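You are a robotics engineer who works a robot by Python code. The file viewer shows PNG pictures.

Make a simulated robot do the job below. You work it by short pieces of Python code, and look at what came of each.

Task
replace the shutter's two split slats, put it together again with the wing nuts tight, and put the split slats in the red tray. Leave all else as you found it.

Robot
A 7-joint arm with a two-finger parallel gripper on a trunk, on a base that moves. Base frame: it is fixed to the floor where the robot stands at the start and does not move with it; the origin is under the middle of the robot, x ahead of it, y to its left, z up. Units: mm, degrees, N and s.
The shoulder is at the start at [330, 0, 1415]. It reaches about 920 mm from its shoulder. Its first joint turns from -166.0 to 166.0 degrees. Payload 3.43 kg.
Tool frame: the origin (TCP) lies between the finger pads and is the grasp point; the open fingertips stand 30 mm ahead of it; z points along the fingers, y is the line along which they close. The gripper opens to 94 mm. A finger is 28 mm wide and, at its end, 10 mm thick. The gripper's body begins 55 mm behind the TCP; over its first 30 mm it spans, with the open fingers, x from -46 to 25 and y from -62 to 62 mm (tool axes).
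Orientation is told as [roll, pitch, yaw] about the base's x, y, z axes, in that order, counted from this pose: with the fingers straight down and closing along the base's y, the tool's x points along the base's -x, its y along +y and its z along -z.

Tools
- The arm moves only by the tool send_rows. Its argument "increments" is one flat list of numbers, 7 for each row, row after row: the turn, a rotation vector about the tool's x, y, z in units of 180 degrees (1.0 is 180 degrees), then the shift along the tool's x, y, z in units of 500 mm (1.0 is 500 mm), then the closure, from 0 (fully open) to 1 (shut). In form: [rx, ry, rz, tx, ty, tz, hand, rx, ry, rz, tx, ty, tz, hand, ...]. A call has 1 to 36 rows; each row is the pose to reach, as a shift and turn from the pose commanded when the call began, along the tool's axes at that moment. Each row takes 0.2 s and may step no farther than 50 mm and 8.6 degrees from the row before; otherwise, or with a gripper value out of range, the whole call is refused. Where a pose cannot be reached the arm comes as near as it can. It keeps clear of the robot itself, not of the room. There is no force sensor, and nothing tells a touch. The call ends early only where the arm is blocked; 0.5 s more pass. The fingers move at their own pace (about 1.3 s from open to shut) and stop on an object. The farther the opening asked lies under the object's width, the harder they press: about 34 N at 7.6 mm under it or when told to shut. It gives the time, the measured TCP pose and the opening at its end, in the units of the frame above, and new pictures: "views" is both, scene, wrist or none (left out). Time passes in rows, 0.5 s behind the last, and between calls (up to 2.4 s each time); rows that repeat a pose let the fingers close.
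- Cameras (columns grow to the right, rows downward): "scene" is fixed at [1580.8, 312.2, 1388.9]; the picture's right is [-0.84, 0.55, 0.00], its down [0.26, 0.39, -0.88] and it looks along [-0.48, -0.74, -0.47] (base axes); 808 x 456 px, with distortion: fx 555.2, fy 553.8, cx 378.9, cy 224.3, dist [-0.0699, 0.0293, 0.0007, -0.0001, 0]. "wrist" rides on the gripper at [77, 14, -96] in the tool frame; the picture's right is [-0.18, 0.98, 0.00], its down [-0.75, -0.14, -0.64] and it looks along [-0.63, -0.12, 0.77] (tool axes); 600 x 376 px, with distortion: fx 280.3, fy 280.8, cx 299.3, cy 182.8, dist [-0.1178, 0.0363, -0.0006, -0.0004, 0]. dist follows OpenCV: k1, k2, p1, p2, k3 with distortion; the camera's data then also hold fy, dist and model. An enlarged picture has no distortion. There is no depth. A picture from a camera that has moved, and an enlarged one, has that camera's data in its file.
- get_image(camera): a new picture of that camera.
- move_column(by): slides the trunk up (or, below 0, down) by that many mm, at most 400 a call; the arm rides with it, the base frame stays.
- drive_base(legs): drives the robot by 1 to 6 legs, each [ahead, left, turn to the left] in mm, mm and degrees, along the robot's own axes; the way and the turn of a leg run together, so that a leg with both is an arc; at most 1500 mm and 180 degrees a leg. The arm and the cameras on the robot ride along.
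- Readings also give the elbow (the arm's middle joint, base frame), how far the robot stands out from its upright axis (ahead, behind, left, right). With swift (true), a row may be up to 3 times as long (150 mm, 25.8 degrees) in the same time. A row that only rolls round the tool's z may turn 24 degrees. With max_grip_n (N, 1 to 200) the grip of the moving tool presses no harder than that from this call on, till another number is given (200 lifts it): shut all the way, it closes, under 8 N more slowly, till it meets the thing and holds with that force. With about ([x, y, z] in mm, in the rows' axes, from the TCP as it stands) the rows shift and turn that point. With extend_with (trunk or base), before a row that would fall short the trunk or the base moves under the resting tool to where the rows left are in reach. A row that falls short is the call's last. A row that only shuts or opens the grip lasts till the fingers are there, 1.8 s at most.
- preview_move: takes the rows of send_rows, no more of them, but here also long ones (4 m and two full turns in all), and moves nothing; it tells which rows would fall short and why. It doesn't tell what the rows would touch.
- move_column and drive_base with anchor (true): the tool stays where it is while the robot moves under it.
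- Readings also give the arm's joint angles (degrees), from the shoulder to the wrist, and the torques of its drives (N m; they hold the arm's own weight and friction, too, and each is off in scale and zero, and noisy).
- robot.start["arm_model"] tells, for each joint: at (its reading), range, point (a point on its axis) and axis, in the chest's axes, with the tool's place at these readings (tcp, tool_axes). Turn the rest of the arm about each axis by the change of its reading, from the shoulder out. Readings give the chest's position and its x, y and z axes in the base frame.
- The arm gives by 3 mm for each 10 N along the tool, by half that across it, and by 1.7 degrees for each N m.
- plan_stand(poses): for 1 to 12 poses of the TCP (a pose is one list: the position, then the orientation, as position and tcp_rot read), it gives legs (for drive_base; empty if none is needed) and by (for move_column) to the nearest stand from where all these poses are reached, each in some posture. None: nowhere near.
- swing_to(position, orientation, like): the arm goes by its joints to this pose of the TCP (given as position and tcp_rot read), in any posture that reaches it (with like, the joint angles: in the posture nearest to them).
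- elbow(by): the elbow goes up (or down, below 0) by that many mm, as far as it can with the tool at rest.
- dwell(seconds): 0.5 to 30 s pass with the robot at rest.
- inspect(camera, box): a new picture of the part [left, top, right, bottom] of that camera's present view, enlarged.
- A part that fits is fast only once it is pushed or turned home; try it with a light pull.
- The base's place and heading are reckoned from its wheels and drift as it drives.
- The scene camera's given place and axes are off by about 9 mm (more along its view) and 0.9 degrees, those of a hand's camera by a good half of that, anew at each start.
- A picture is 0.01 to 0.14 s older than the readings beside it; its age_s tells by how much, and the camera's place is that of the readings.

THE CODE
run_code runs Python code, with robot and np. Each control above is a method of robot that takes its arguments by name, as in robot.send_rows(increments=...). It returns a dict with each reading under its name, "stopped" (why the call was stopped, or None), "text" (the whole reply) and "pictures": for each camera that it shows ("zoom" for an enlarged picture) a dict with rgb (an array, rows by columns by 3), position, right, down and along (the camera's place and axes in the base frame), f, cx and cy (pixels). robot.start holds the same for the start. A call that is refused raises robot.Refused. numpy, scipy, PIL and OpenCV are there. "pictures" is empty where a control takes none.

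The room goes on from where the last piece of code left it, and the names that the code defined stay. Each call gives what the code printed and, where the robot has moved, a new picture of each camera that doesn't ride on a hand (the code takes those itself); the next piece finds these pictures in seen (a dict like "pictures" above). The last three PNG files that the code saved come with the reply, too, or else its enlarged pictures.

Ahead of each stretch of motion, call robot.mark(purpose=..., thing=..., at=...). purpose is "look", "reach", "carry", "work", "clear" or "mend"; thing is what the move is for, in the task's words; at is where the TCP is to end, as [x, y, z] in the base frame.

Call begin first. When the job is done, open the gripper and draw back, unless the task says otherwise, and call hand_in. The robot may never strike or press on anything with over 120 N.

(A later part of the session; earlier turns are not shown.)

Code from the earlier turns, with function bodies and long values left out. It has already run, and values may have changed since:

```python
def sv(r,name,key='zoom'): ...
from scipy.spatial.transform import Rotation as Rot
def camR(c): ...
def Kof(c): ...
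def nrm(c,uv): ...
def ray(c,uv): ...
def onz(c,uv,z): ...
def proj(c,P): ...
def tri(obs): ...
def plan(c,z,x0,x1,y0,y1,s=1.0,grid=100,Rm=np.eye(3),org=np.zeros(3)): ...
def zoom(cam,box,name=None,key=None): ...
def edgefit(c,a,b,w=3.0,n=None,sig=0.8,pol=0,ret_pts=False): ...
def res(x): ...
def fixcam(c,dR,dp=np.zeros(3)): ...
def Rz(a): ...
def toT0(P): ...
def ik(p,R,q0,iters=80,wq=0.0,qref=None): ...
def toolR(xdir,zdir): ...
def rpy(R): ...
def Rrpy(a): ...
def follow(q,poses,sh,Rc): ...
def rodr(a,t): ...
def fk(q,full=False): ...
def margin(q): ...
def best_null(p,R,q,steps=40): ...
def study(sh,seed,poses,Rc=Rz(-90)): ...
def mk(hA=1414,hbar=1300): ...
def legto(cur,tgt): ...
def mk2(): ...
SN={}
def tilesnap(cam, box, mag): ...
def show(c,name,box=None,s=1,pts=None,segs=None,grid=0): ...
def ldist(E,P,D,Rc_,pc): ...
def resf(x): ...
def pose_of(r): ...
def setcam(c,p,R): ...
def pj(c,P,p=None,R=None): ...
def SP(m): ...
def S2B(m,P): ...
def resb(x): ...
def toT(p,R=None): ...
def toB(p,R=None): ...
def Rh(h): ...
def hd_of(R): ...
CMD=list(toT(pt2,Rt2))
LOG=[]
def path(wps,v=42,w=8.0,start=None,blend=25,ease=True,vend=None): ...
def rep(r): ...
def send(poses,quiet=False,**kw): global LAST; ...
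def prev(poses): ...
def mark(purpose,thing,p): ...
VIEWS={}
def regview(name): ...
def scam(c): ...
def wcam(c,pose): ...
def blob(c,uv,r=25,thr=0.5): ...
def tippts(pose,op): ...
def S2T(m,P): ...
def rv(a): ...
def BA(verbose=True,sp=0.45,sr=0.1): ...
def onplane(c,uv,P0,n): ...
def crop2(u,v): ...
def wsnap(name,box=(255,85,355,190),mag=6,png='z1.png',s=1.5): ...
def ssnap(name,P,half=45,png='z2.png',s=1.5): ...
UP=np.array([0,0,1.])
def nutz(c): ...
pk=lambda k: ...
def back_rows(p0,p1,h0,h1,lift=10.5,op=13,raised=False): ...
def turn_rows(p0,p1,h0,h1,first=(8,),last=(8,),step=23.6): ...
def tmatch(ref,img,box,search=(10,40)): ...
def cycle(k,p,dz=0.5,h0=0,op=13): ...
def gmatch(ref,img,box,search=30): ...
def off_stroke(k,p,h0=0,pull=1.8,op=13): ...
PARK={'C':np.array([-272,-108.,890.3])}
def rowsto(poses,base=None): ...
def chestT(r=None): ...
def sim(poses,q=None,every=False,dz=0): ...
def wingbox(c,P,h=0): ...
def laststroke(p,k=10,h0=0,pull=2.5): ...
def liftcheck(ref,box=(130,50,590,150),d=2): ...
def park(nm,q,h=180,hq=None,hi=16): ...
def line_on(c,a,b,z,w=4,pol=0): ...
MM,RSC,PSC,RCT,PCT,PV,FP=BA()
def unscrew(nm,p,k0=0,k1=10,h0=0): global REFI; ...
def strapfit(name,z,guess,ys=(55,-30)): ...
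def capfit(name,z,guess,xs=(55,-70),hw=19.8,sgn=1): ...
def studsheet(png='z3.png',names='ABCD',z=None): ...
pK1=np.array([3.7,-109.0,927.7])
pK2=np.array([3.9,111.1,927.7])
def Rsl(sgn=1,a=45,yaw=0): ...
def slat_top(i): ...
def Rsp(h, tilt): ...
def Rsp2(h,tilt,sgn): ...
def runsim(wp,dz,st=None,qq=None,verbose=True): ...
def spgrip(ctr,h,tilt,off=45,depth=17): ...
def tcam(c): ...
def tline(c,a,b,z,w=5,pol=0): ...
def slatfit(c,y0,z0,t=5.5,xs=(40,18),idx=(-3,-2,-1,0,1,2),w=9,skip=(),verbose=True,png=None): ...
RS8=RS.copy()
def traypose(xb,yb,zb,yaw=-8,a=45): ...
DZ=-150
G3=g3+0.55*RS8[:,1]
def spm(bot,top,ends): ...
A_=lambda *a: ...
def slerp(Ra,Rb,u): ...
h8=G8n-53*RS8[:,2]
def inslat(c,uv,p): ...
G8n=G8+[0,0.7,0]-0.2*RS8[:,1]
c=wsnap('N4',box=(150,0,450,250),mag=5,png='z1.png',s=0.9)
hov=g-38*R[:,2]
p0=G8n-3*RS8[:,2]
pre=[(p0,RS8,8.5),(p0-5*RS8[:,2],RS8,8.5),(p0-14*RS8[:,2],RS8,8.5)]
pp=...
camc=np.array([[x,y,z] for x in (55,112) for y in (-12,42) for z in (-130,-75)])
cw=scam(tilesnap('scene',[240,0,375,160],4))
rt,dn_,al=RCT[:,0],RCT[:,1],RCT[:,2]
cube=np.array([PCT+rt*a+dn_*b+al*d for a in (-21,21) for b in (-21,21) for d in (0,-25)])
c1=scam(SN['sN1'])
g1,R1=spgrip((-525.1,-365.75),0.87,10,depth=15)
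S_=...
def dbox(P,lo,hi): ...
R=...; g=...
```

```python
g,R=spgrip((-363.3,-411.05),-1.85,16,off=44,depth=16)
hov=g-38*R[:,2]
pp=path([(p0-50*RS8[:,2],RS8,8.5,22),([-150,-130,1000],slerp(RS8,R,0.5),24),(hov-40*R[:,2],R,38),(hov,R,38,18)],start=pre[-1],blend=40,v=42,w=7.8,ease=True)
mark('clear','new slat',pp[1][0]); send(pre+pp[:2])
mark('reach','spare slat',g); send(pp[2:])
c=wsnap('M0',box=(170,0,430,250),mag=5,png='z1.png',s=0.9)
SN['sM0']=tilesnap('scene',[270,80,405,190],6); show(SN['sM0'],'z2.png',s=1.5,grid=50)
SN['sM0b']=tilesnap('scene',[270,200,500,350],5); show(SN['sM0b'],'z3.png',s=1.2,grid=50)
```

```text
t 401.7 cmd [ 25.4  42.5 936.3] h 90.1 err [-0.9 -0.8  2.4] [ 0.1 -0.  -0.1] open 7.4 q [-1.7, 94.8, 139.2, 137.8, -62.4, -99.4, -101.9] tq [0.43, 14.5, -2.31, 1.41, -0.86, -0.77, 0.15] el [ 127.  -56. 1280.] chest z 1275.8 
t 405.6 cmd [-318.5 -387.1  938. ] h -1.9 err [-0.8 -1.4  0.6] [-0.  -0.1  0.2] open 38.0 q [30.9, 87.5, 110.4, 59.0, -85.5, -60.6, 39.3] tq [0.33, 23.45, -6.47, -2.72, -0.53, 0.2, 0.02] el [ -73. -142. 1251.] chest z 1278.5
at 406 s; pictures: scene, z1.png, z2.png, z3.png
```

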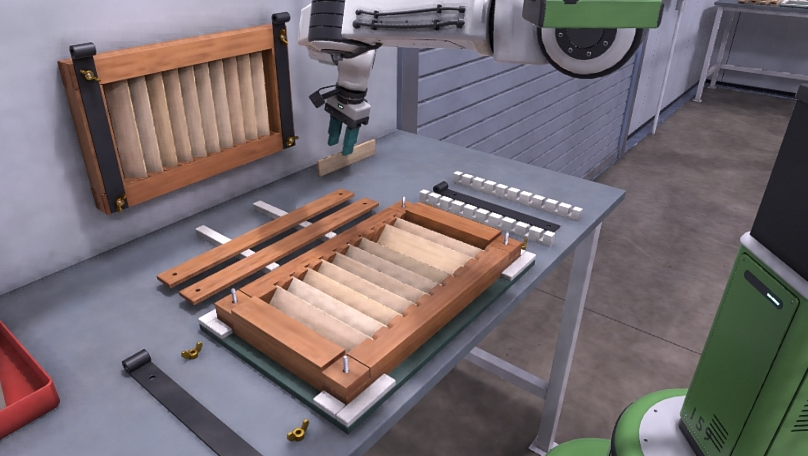

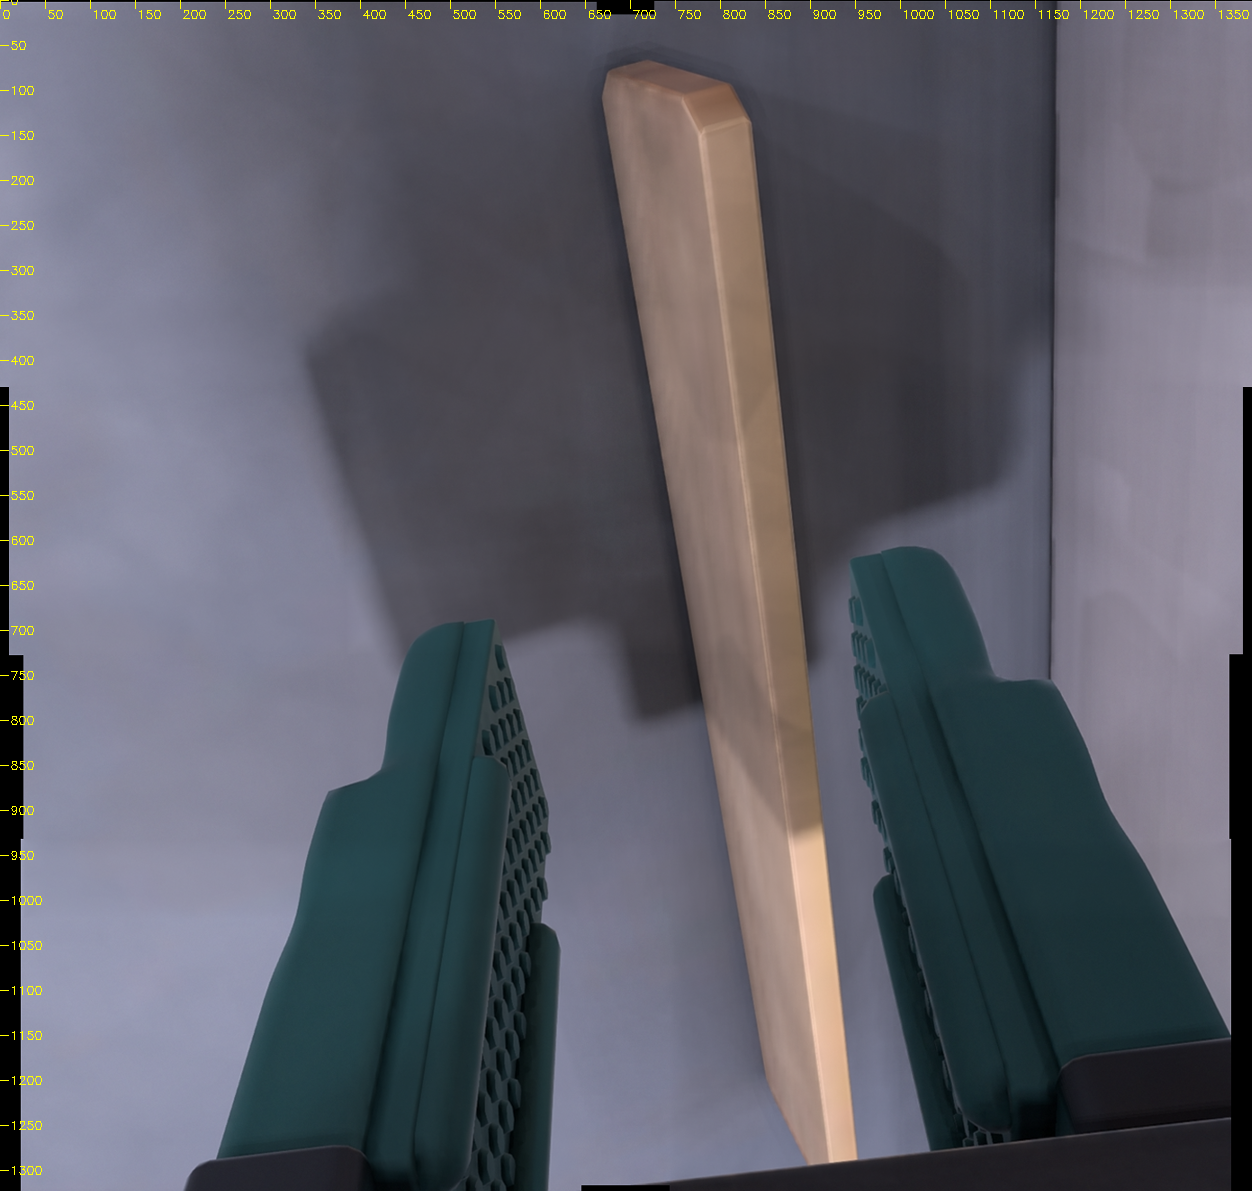

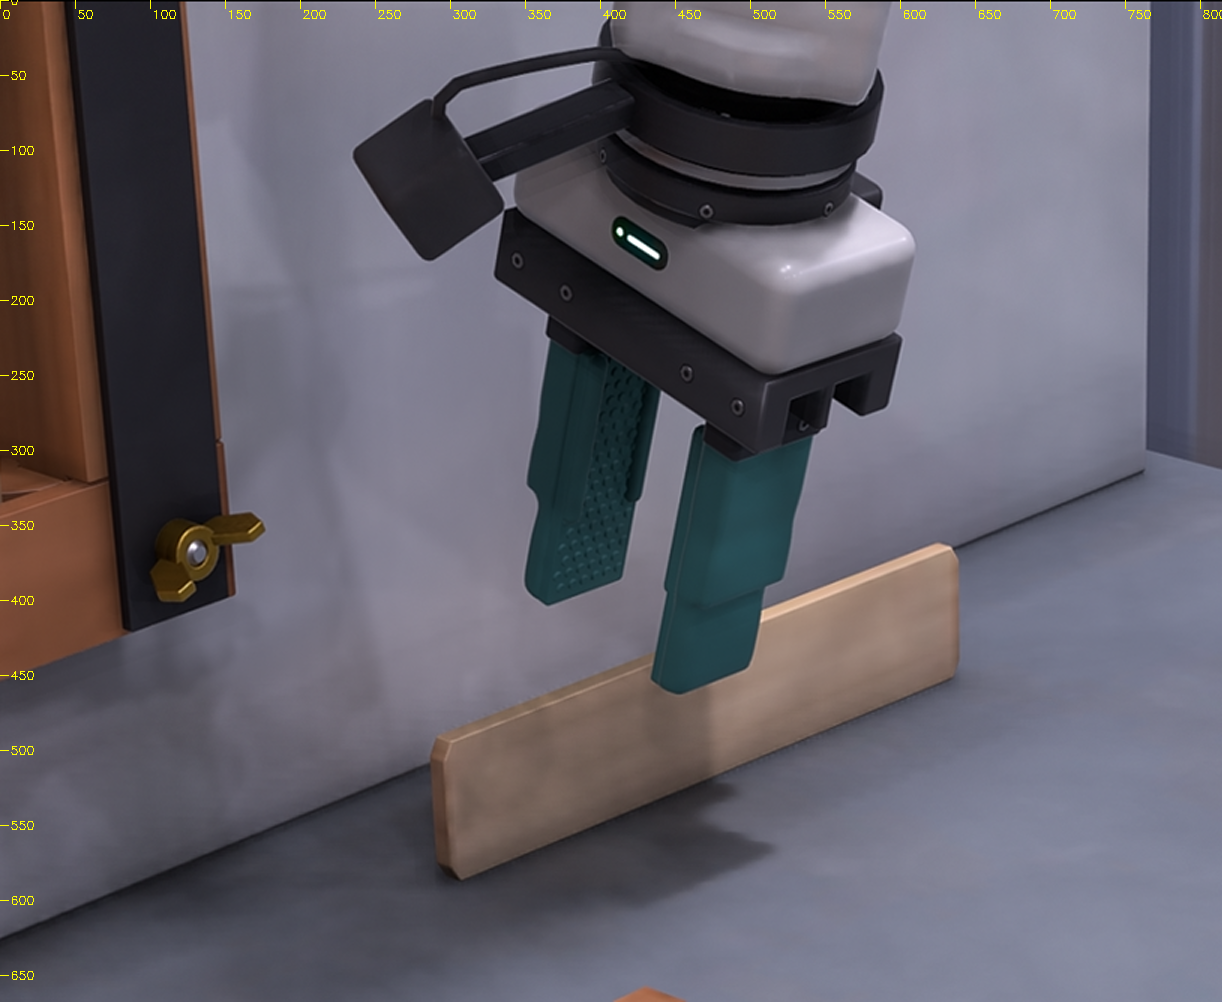

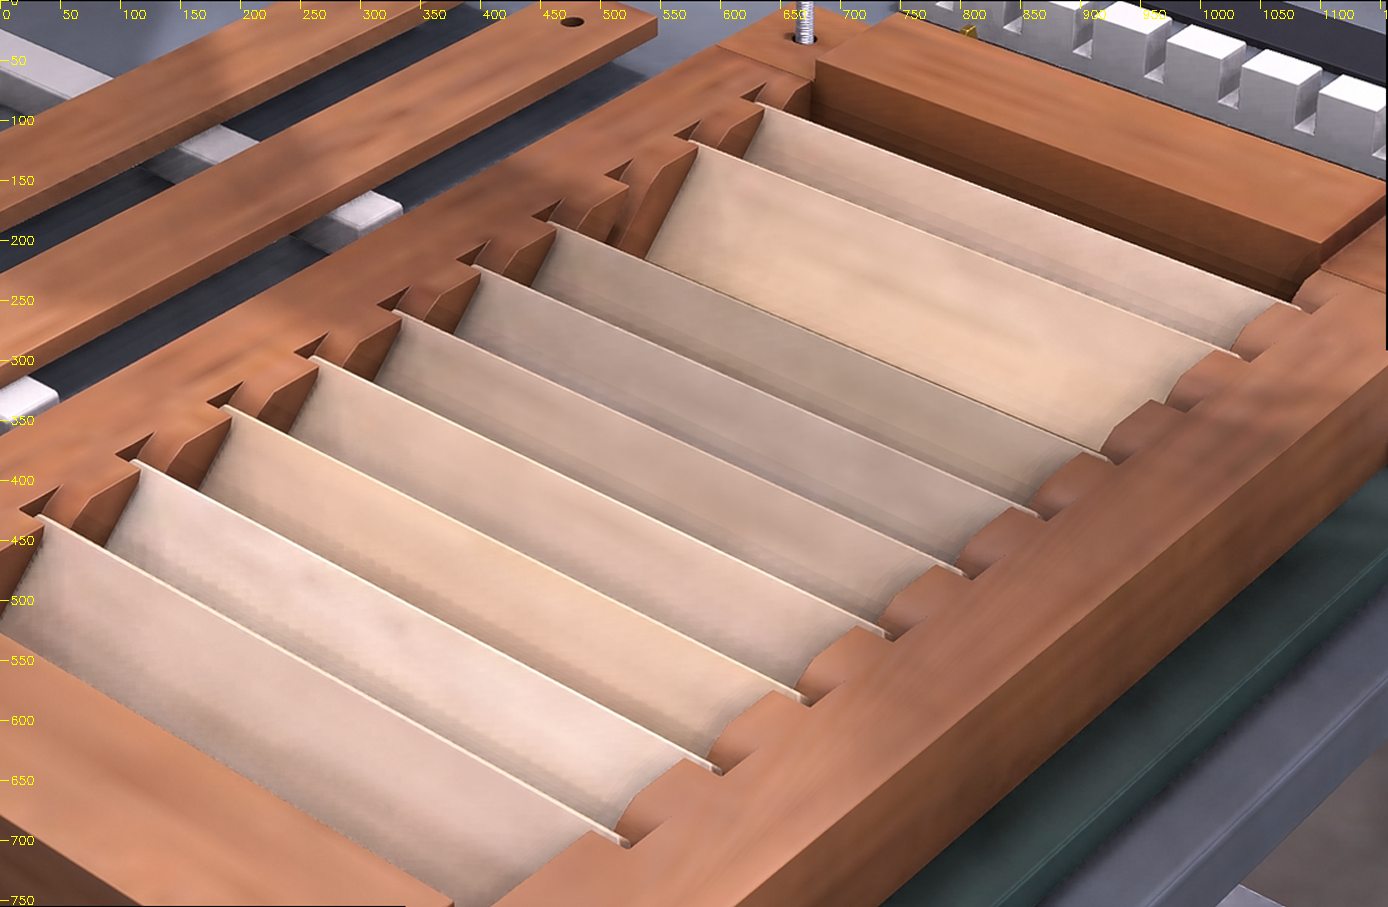

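```python
c=wcam(SN['M0'],VIEWS['M0']['cmd'])
b_=line_on(c,A_(610,140),A_(755,1020),849.6,w=6); t_=line_on(c,A_(757,170),A_(850,1100),889.6,w=6); print(b_,t_)
e1=onz(c,A_([683,96],[731,85]),885.6); e2=onz(c,A_([609,72],[648,61]),853.6); print(e1.round(1),e2.round(1))
xe=np.mean([e1[:,0],e2[:,0]]); xg=xe-54.3
yl=lambda L,x: L[0][0,1]+(L[0][1,1]-L[0][0,1])/(L[0][1,0]-L[0][0,0])*(x-L[0][0,0])
hh=(b_[1]+t_[1])/2-180; yg=(yl(b_,xg)+yl(t_,xg))/2; print(xg,yg,hh,yl(b_,xg)-yl(t_,xg))
assert abs(xg+318.8)<3 and abs(yg+412.5)<3 and abs(hh+1.85)<0.6
g,R=spgrip((xg,yg),hh,16,off=0,depth=16); z_=R[:,2]
mark('reach','spare slat',g)
send([(g-30*z_,R,37),(g-18*z_,R,36),(g-8*z_,R,35),(g-2*z_,R,34),(g,R,32),(g,R,0)])
c=wsnap('M1',box=(150,0,450,250),mag=5,png='z1.png',s=0.9)
SN['sM1']=tilesnap('scene',[270,80,405,190],6); show(SN['sM1'],'z2.png',s=1.5,grid=50)
show(SN['M1'],'z3.png',box=(690,100,900,340),s=4,grid=20)
```

```text
(array([[-273.543, -413.168,  849.6  ],
       [-440.767, -407.567,  849.6  ]]), np.float64(178.08155445244236), 0.08) (array([[-272.972, -418.585,  889.6  ],
       [-425.543, -413.237,  889.6  ]]), np.float64(177.99274633965737), 0.21)
[[-265.1 -413.2  885.6]
 [-265.5 -418.5  885.6]] [[-265.7 -413.9  853.6]
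 [-265.8 -419.   853.6]]
-319.83525056717264 -414.2799759596749 -1.9628496039501329 5.324344243438645
t 407.6 cmd [-319.3 -399.4  901.5] h -2.0 err [-0.1 -1.4  0.4] [ 0.2 -0.3  0. ] open 4.9 q [33.4, 82.8, 109.7, 51.1, -84.7, -58.8, 44.0] tq [0.31, 24.31, -6.27, -3.06, -0.69, 0.24, 0.1] el [ -91. -142. 1219.] chest z 1278.4
at 408 s; pictures: scene, z1.png, z2.png, z3.png
```

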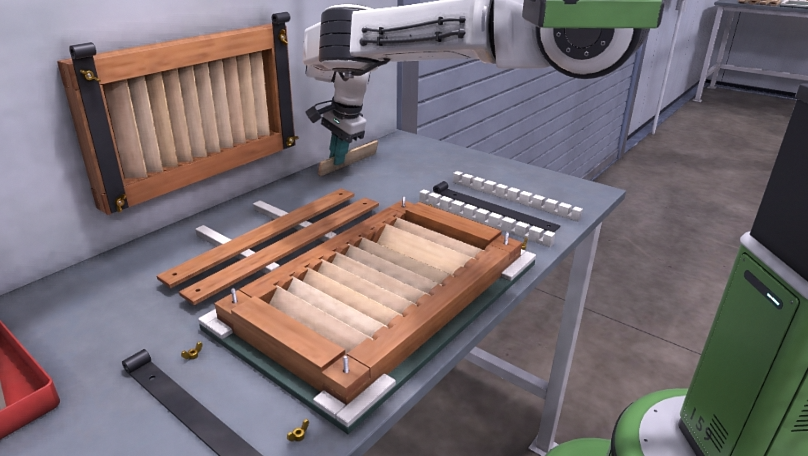

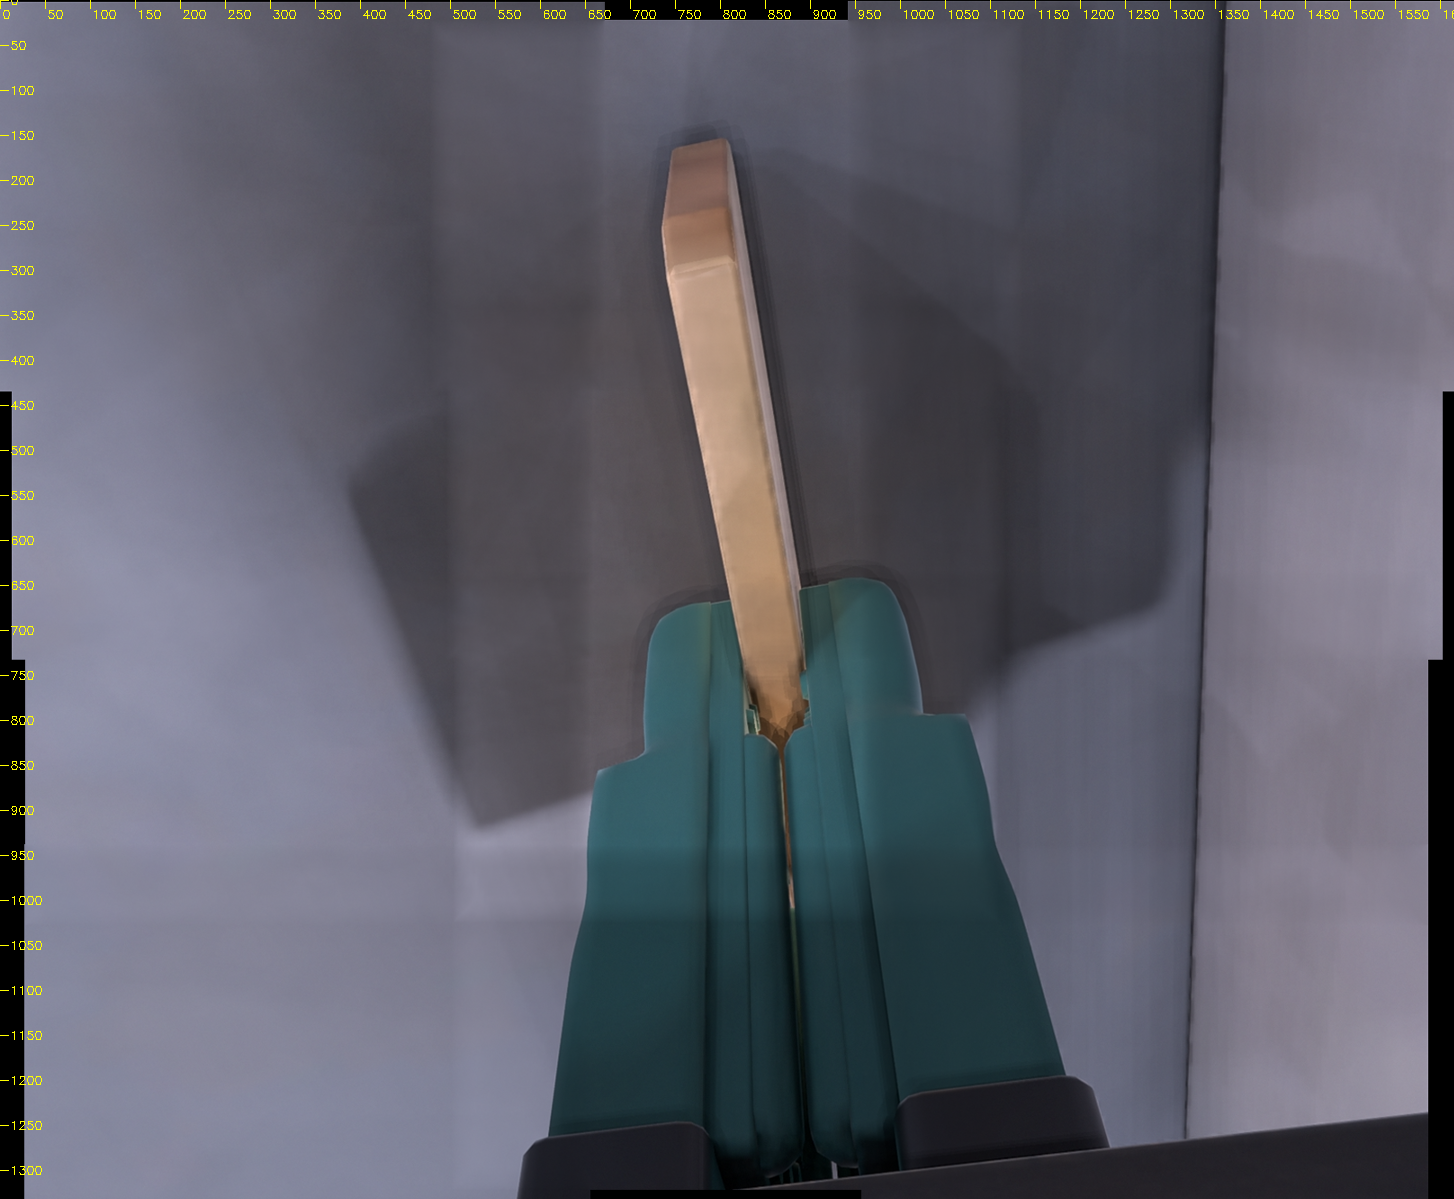

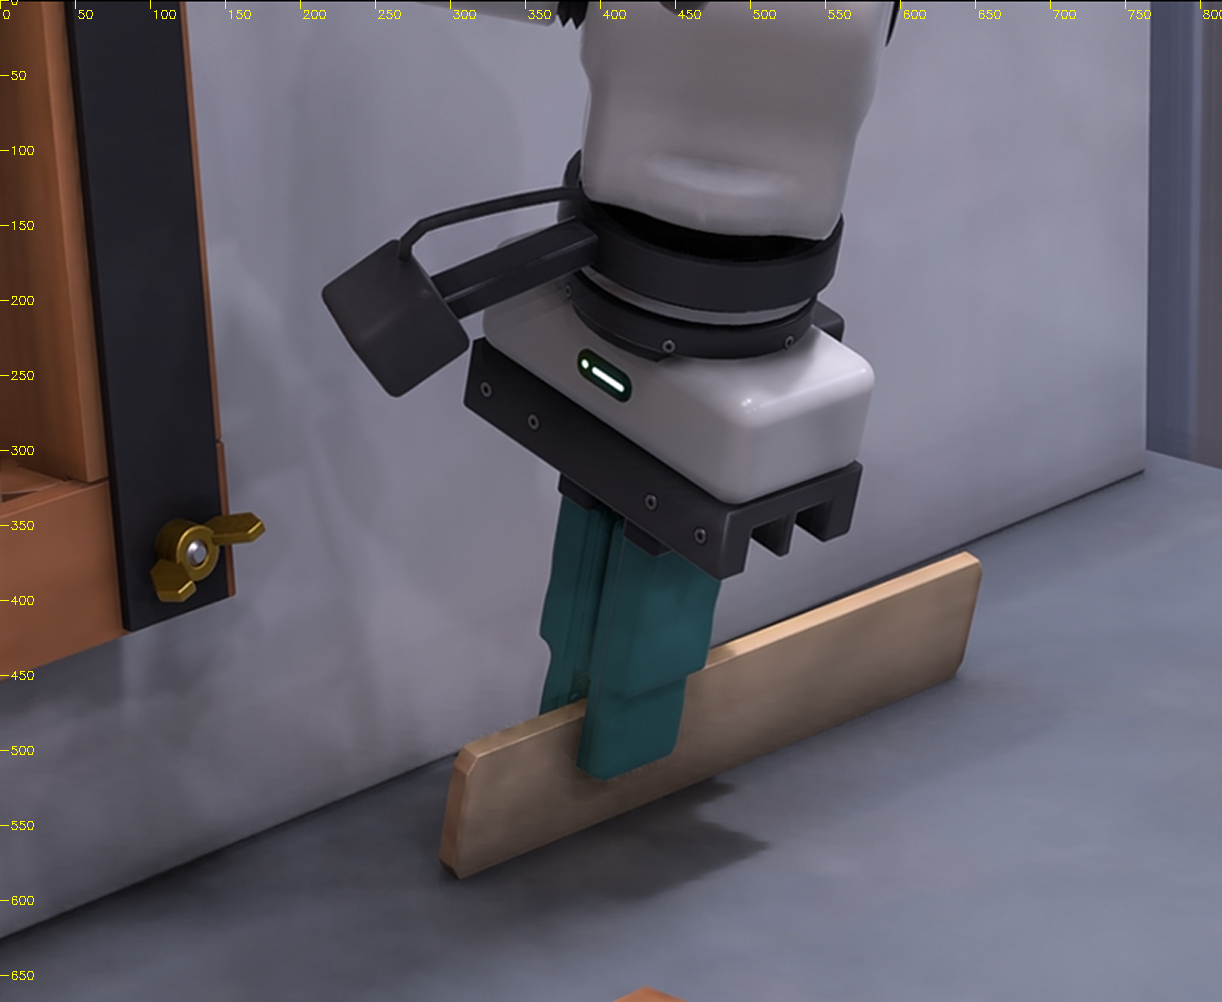

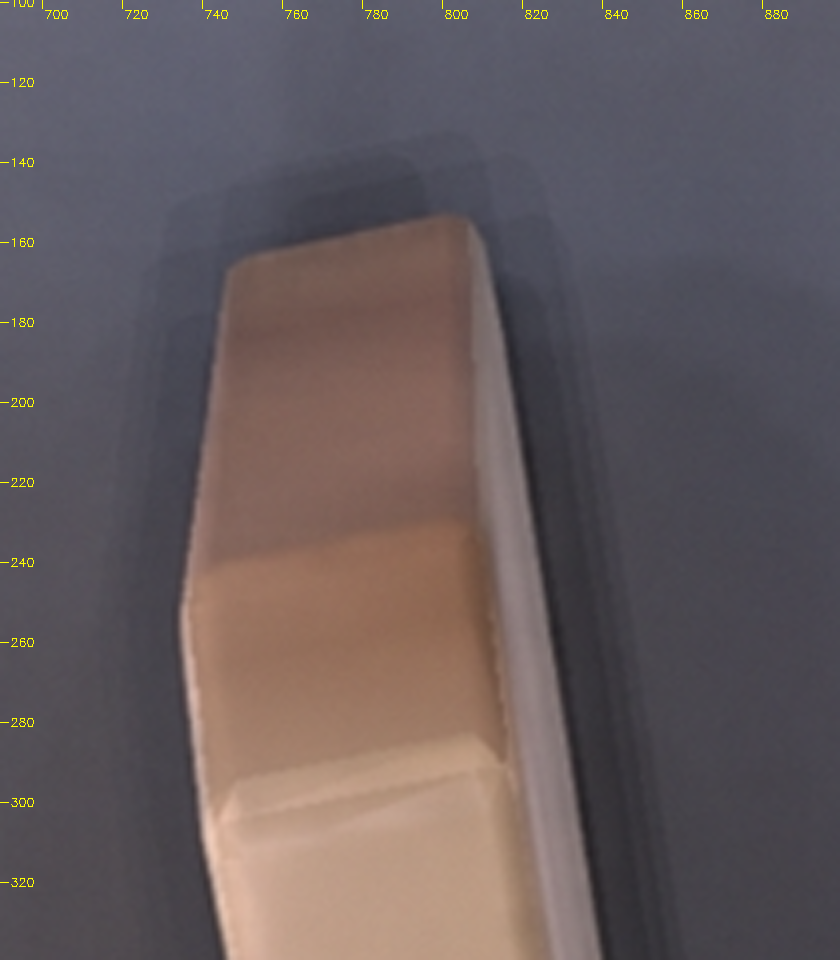

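```python
G3n=G3+[0,1.0,0]; h3=G3n-53*RS8[:,2]; R0=CMD[1]
pp=path([(CMD[0]-45*R0[:,2],R0,0,16),([-300,-315,1015],slerp(R0,RS8,0.06),0),(h3-42*RS8[:,2]+36*UP,RS8,0),(h3,RS8,0,14)],blend=40,v=42,w=7.5)
ok_=True
for i,((q,ok,el),p_) in enumerate(zip(sim(pp,dz=DZ),pp)):
    ends=np.array([[53,0,55],[-143,0,55]])@p_[1].T+p_[0]; ok_&=ok
    if i%2==0: print(p_[0].round(0),q.round(0),ok,el.round(0),ends.round(0).tolist())
prev(pp)
assert ok_
mark('carry','spare slat',G3n); send(pp)
c=wsnap('M2',box=(150,0,450,250),mag=5,png='z1.png',s=0.9); slatfit(c,-3.6,15.4+53,skip=(0,))
SN['sM2']=tilesnap('scene',[360,180,500,300],5); show(SN['sM2'],'z2.png',s=1.6,grid=50)
```

```text
[-319. -397.  910.] [ 32.  85. 109.  55. -85. -60.  42.] True [ -82. -138. 1221.] [[-267.0, -414.0, 857.0], [-463.0, -407.0, 857.0]]
[-318. -386.  941.] [ 30.  89. 109.  61. -85. -62.  39.] True [ -68. -139. 1244.] [[-266.0, -403.0, 888.0], [-462.0, -396.0, 888.0]]
[-306. -339.  991.] [ 25.  96. 109.  77. -84. -66.  25.] True [ -35. -133. 1294.] [[-252.0, -354.0, 939.0], [-448.0, -359.0, 936.0]]
[-287. -281. 1014.] [ 22. 103. 110.  93. -81. -71.   4.] True [ -20. -124. 1334.] [[-229.0, -288.0, 965.0], [-421.0, -327.0, 955.0]]
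[-265. -222. 1013.] [ 23. 106. 112. 104. -79. -78. -21.] True [ -25. -121. 1352.] [[-204.0, -218.0, 967.0], [-380.0, -302.0, 950.0]]
[-243. -163. 1011.] [ 25. 107. 114. 113. -79. -86. -43.] True [ -38. -123. 1357.] [[-182.0, -147.0, 969.0], [-332.0, -272.0, 948.0]]
[-221. -105. 1010.] [ 27. 106. 115. 119. -83. -94. -65.] True [ -52. -127. 1350.] [[-163.0, -76.0, 970.0], [-277.0, -234.0, 950.0]]
[-199.  -46. 1008.] [ 29. 103. 117. 125. -88. -99. -86.] True [ -65. -133. 1333.] [[-147.0, -7.0, 969.0], [-219.0, -188.0, 955.0]]
[-177.   13. 1007.] [  31.  100.  120.  130.  -94. -101. -108.] True [ -74. -138. 1309.] [[-133.0, 61.0, 968.0], [-160.0, -133.0, 962.0]]
[-160.   46.  995.] [  31.   97.  123.  132.  -95. -100. -120.] True [ -74. -140. 1287.] [[-121.0, 99.0, 956.0], [-121.0, -97.0, 957.0]]
[-149.   47.  970.] [  31.   94.  127.  131.  -91.  -99. -120.] True [ -69. -140. 1270.] [[-110.0, 100.0, 931.0], [-110.0, -96.0, 932.0]]
[-137.   47.  946.] [  30.   92.  130.  130.  -87.  -97. -120.] True [ -63. -139. 1254.] [[-99.0, 100.0, 907.0], [-98.0, -96.0, 907.0]]
24 rows: every row is in reach
t 412.8 cmd [-135.    46.8  940.1] h 90.1 err [ 0.7 -1.3  0.8] [-0.1 -0.  -0.1] open 4.9 q [31.0, 91.1, 132.8, 128.5, -85.4, -95.6, -119.9] tq [-0.06, 14.57, -3.83, 1.8, -1.16, -0.74, 0.02] el [ -68. -138. 1260.] chest z 1276.4 
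low face y -3.08 top z 66.87 t 5.56 yaw -0.51 [(-3, 'upbot'), (-2, 'upbot'), (-1, 'lowtop'), (-1, 'upbot'), (1, 'uptop'), (1, 'lowbot'), (2, 'uptop'), (2, 'lowbot')] [ 3.1 -0.1  0.4 -2.1 -6.4 -8.8  3.1  0.6 -0.2 -2.8  2.4  0.1  0.1 -2.2  4.1  2.   0.1]
at 413 s; pictures: scene, z1.png, z2.png
```

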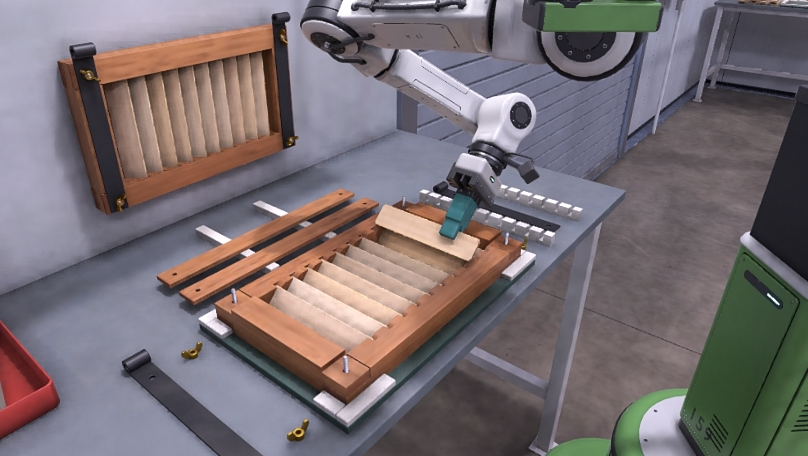

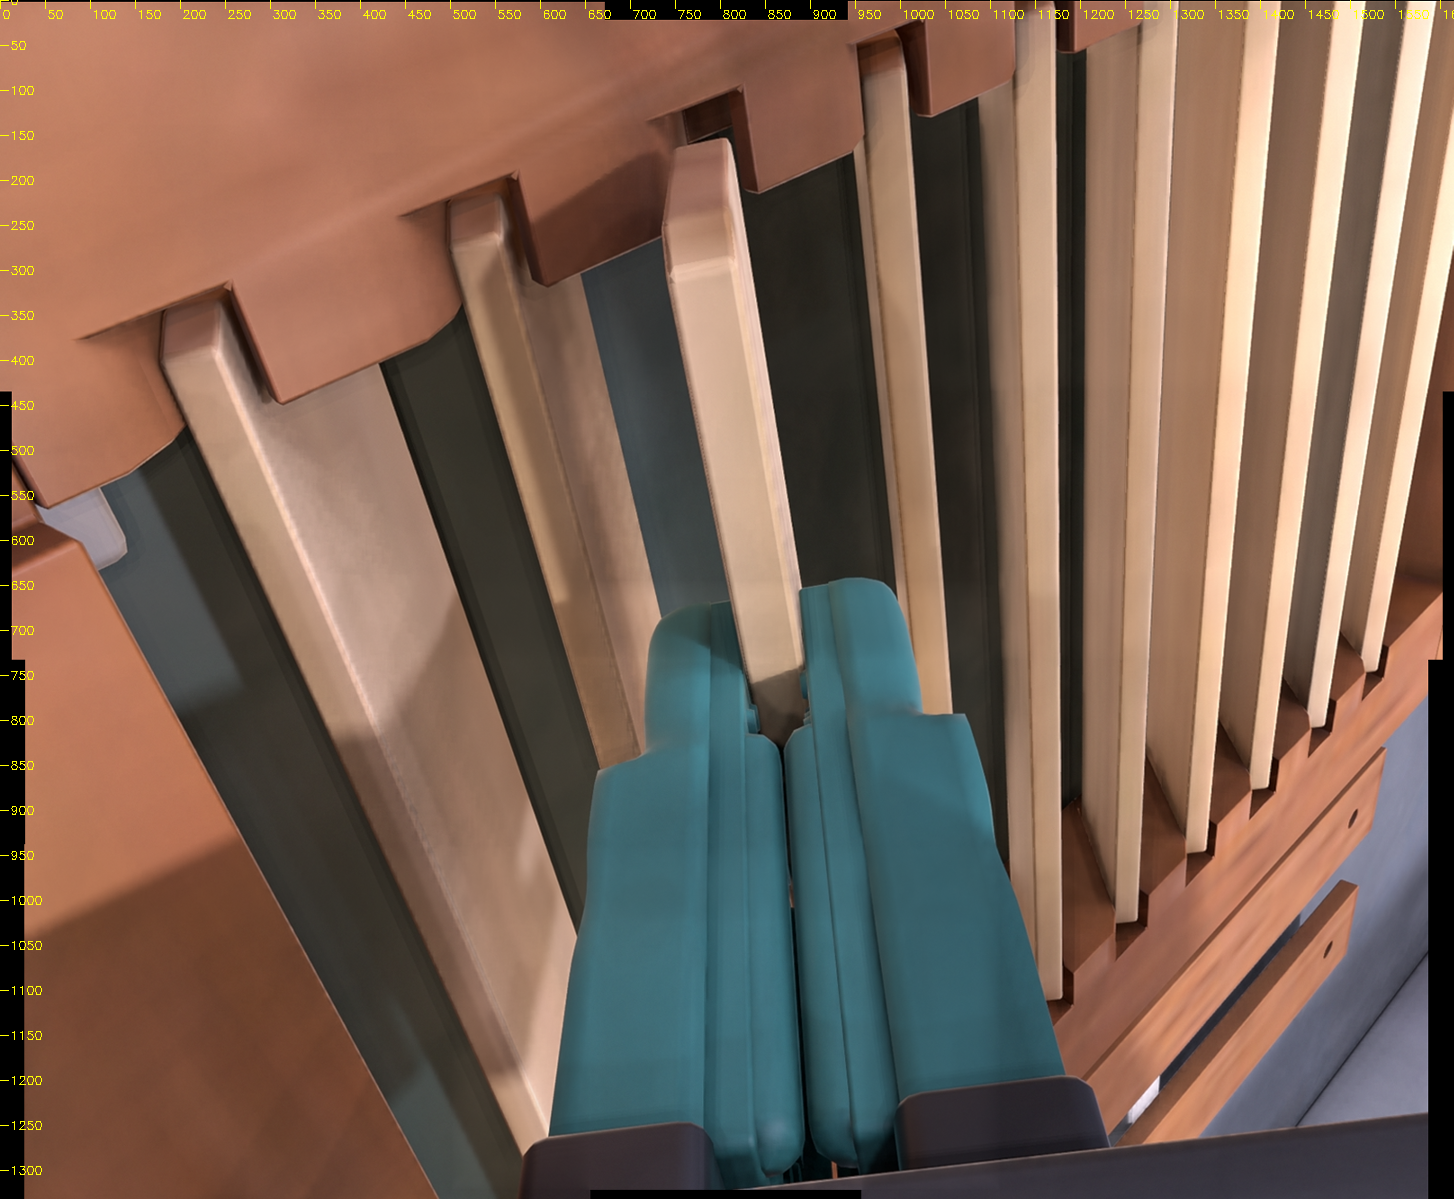

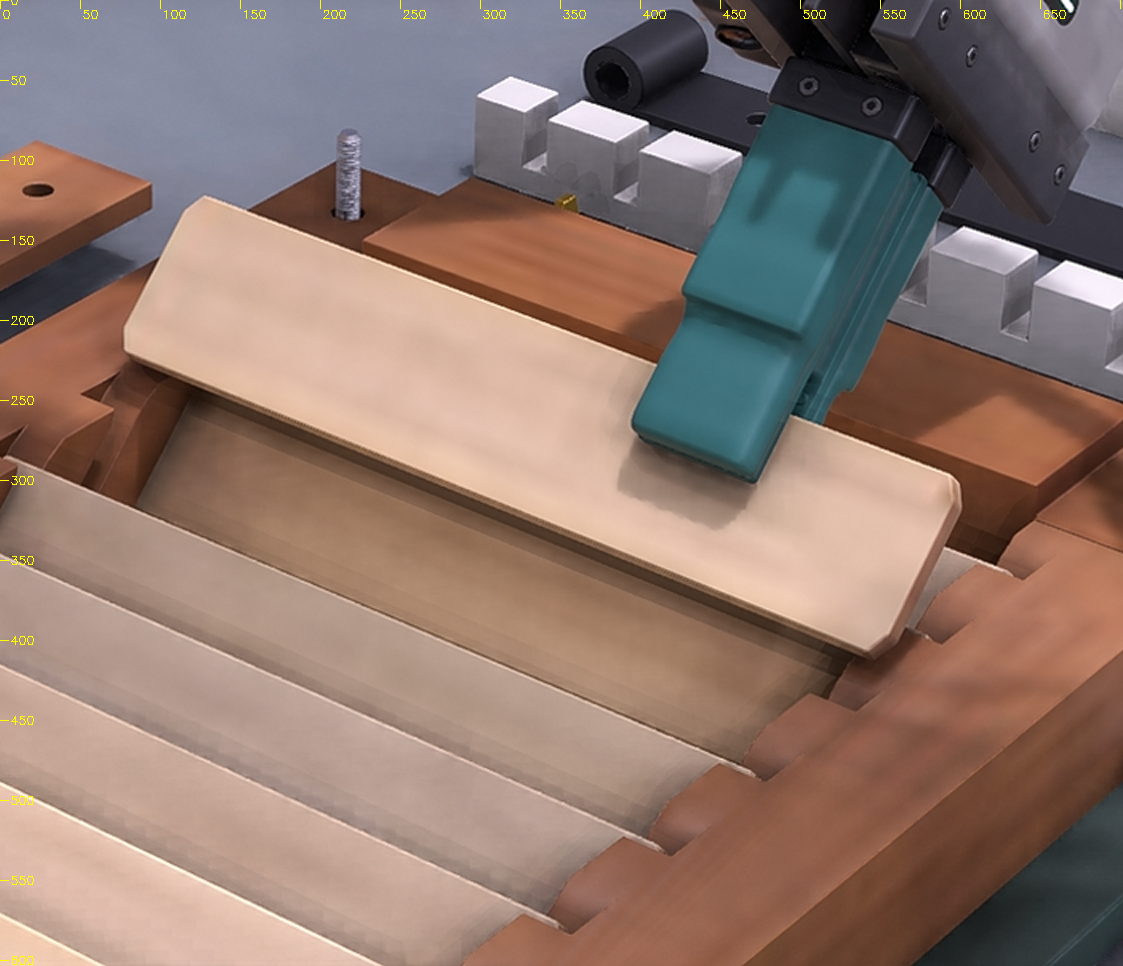

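```python
cs=scam(SN['sM2']); cr=scam(SN['sH4'])
print('now',inslat(cs,np.array([[125,350],[125,328],[204,197],[866,654],[950,474]])/1.6,h3).tolist())
print('ref',inslat(cr,np.array([[111,368],[111,345],[190,214],[853,667],[937,488]])/1.6,G3-46*RS8[:,2]).tolist())
for nm,p in (('M2',h3),('H4',G3-46*RS8[:,2]),('N2',h8)):
    ct=tcam(SN[nm]); P0=RS8.T@(np.array([p[0],p[1],896.7])-p); n=RS8.T@UP
    uv={'M2':[[648,121],[741,86],[759,192]],'H4':[[638,111],[734,76],[753,187]],'N2':[[656,113],[748,78],[766,186]]}[nm]
    print(nm,onplane(ct,np.array(uv)/0.9,P0,n).round(2).tolist())
show(SN['M2'],'z1.png',box=(690,60,900,340),s=3.5,grid=20);show(SN['H4'],'z2.png',box=(690,60,900,340),s=3.5,grid=20)
```

```text
now [[-141.4, 2.9, 53.1], [-144.1, 2.9, 48.5], [-141.2, 2.9, 14.5], [50.5, 2.9, 54.8], [50.0, 2.9, 15.0]]
ref [[-141.5, 2.9, 51.0], [-144.4, 2.9, 46.2], [-141.5, 2.9, 12.2], [50.2, 2.9, 51.1], [49.7, 2.9, 11.5]]
M2 [[55.2, -5.1, 55.95], [55.11, 4.76, 65.81], [44.56, 4.99, 66.1]]
H4 [[57.28, -5.31, 48.73], [57.15, 4.29, 58.34], [46.69, 4.5, 58.6]]
N2 [[55.69, -4.16, 56.34], [55.65, 5.63, 66.13], [44.95, 5.87, 66.42]]
at 413 s; pictures: z1.png, z2.png
```

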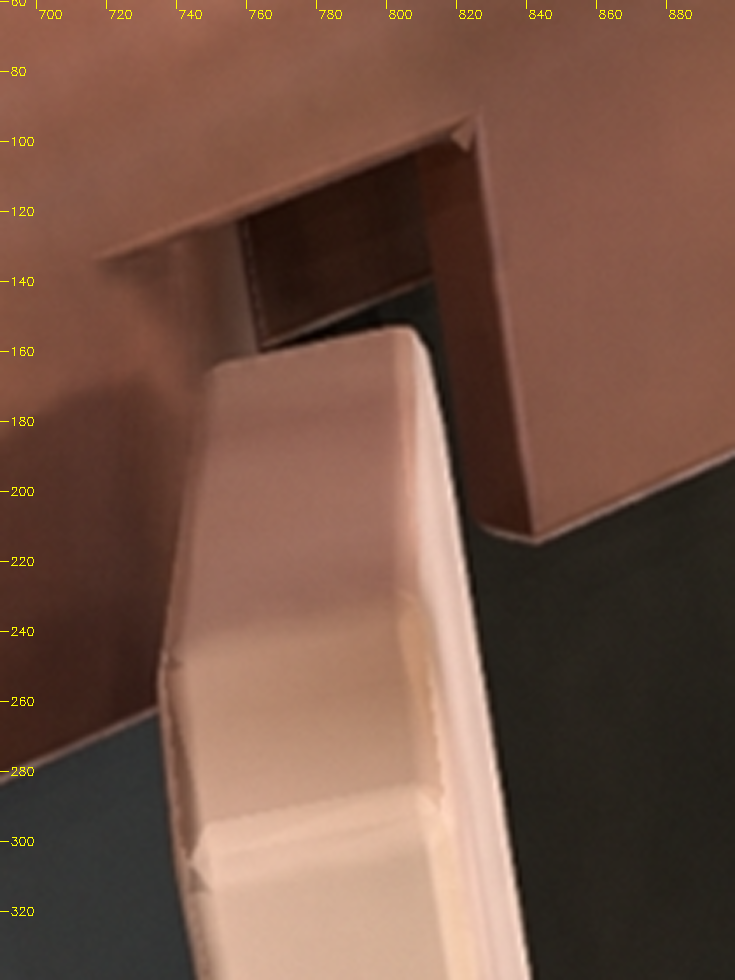

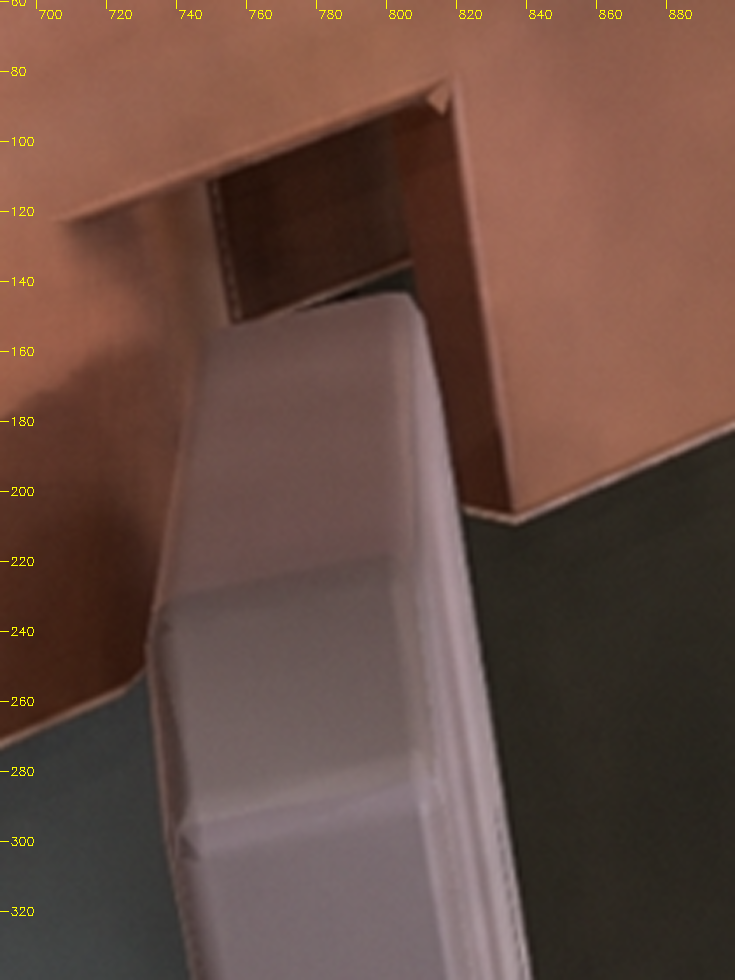

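```python
RS3=RS8@Rot.from_euler('y',0.4,degrees=True).as_matrix()
G3n=G3+[0,0.6,0]-0.25*RS8[:,1]
mark('work','new slat',G3n-1*RS8[:,2])
send([(G3n-d*RS8[:,2],RS3,0) for d in (50,46.5,43,39,35,30)])
c=wsnap('M3',box=(150,0,450,250),mag=5,png='z1.png',s=0.7)
SN['sM3']=tilesnap('scene',[360,180,500,300],5); show(SN['sM3'],'z2.png',s=1.4,grid=50)
```

```text
t 414.4 cmd [-118.9   46.4  923.6] h 90.4 err [-2.  -1.7 -0.1] [-0.1 -0.   0.1] open 4.9 q [29.6, 90.2, 135.9, 127.7, -82.6, -93.8, -118.9] tq [1.09, 14.31, -3.24, 1.12, -1.03, -0.9, 0.01] el [ -58. -135. 1251.] chest z 1277.3
at 414 s; pictures: scene, z1.png, z2.png
```

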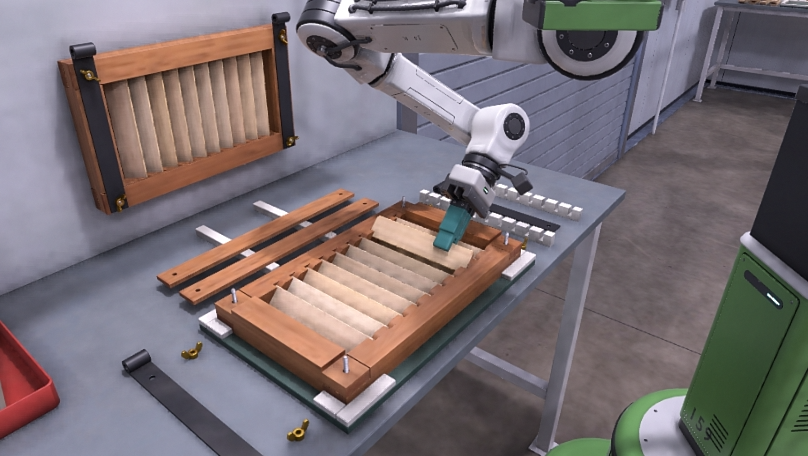

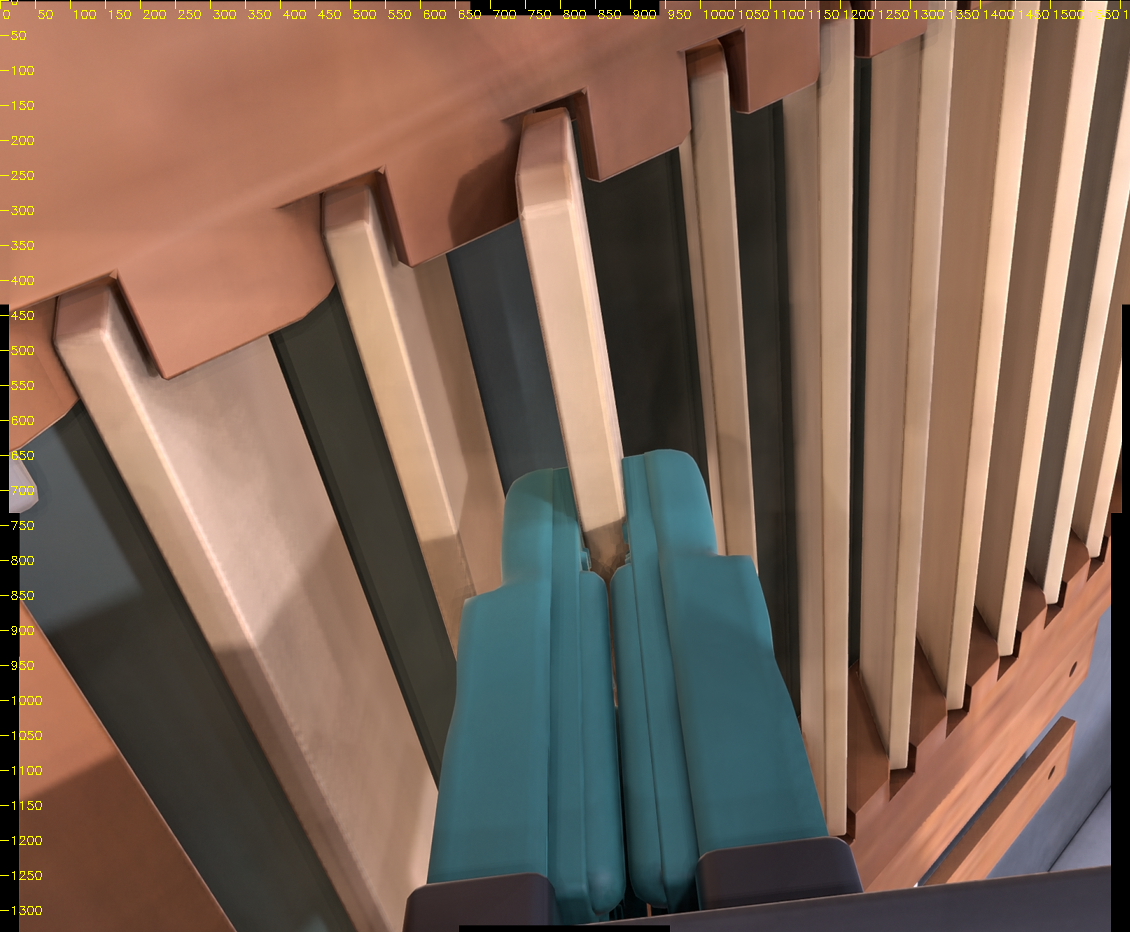

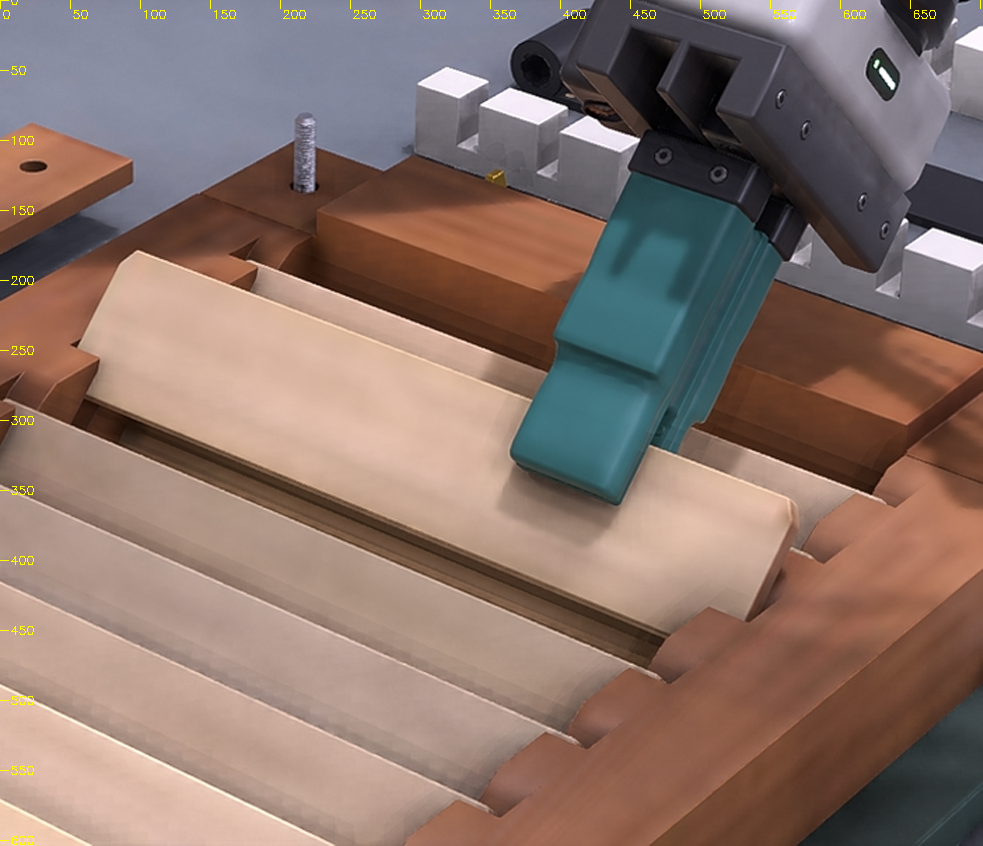

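```python
mark('work','new slat',G3n-1*RS8[:,2])
send([(G3n-d*RS8[:,2],RS3,0) for d in (24,17,11,6,3,1)])
c=wsnap('M4',box=(150,0,450,250),mag=5,png='z1.png',s=0.8)
SN['sM4']=tilesnap('scene',[360,180,500,300],5); show(SN['sM4'],'z2.png',s=1.5,grid=50)
for L in LOG:
    if abs(L[0][0]-3.8)<2: print(L[0].round(1),round(hd_of(L[1]),2),L[2],L[3]['clock'],L[3]['opening'],L[3]['joint angles'],L[3]['chest position'][2])
print(PARK, pK1, pK2)
```

```text
t 415.9 cmd [-98.4  46.4 903.1] h 90.4 err [-1.9 -1.2  1.9] [ 0. -0. -0.] open 4.9 q [27.6, 88.8, 139.3, 127.0, -78.5, -92.5, -118.1] tq [-0.29, 14.1, -3.44, 1.08, -0.98, -0.55, 0.07] el [ -44. -133. 1241.] chest z 1277.3 
[   3.7 -109.2  943.6] -0.1 48.0 329.3 47.6 [-40.3, 59.2, 108.5, 105.0, -55.1, -82.6, 59.7] 1414.9
[   3.7 -109.   927.7] -0.25 0 330.8 38.9 [-40.4, 58.2, 109.6, 102.8, -54.2, -80.9, 61.0] 1414.9
[   3.7 -109.   931.7] -0.25 0 331.7 38.9 [-40.4, 58.3, 109.4, 103.4, -54.3, -81.2, 60.7] 1414.9
[   3.7 -109.   955.7] -0.25 0 333.0 38.9 [-40.5, 60.0, 107.5, 106.1, -56.2, -83.7, 59.8] 1414.9
[   3.7 -275.   894. ] -0.25 0.0 335.5 38.9 [-11.5, 56.5, 92.0, 63.5, -60.0, -74.4, 75.3] 1414.9
[   3.7 -275.   924. ] -0.25 48 337.2 48.2 [-13.1, 59.2, 92.6, 68.2, -61.7, -76.9, 72.9] 1414.2
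[  3.9 110.6 943.7] -0.15 48.0 340.4 48.2 [-71.8, 70.3, 136.1, 132.7, -42.7, -74.5, 55.8] 1414.4
[  3.9 111.1 927.7] -0.08 0 341.9 38.9 [-72.2, 68.8, 137.4, 130.4, -41.3, -73.3, 56.8] 1415.7
[  3.9 111.1 955.7] -0.08 0 343.6 38.9 [-72.0, 71.1, 134.9, 134.4, -44.0, -75.6, 55.7] 1415.7
[   3.9 -207.   895. ] -0.08 0.0 347.3 38.9 [-24.3, 54.8, 99.0, 80.1, -56.1, -77.1, 69.5] 1415.5
[   3.9 -207.   925. ] -0.08 48 348.9 48.0 [-24.9, 57.6, 98.7, 84.2, -58.2, -79.7, 67.4] 1414.8
{'C': array([-272. , -108. ,  890.3]), 'D': array([-272. ,  108. ,  889.4]), 'sCD': array([-378.5,  -43. ,  879. ]), 'A': array([ 282. , -108. ,  889.4]), 'B': array([282. , 108. , 889.4]), 'sAB': array([345., -43., 879.]), 'kAC': array([   3.7, -275. ,  894. ]), 'kBD': array([   3.9, -207. ,  895. ])} [   3.7 -109.   927.7] [  3.9 111.1 927.7]
at 416 s; pictures: scene, z1.png, z2.png
```

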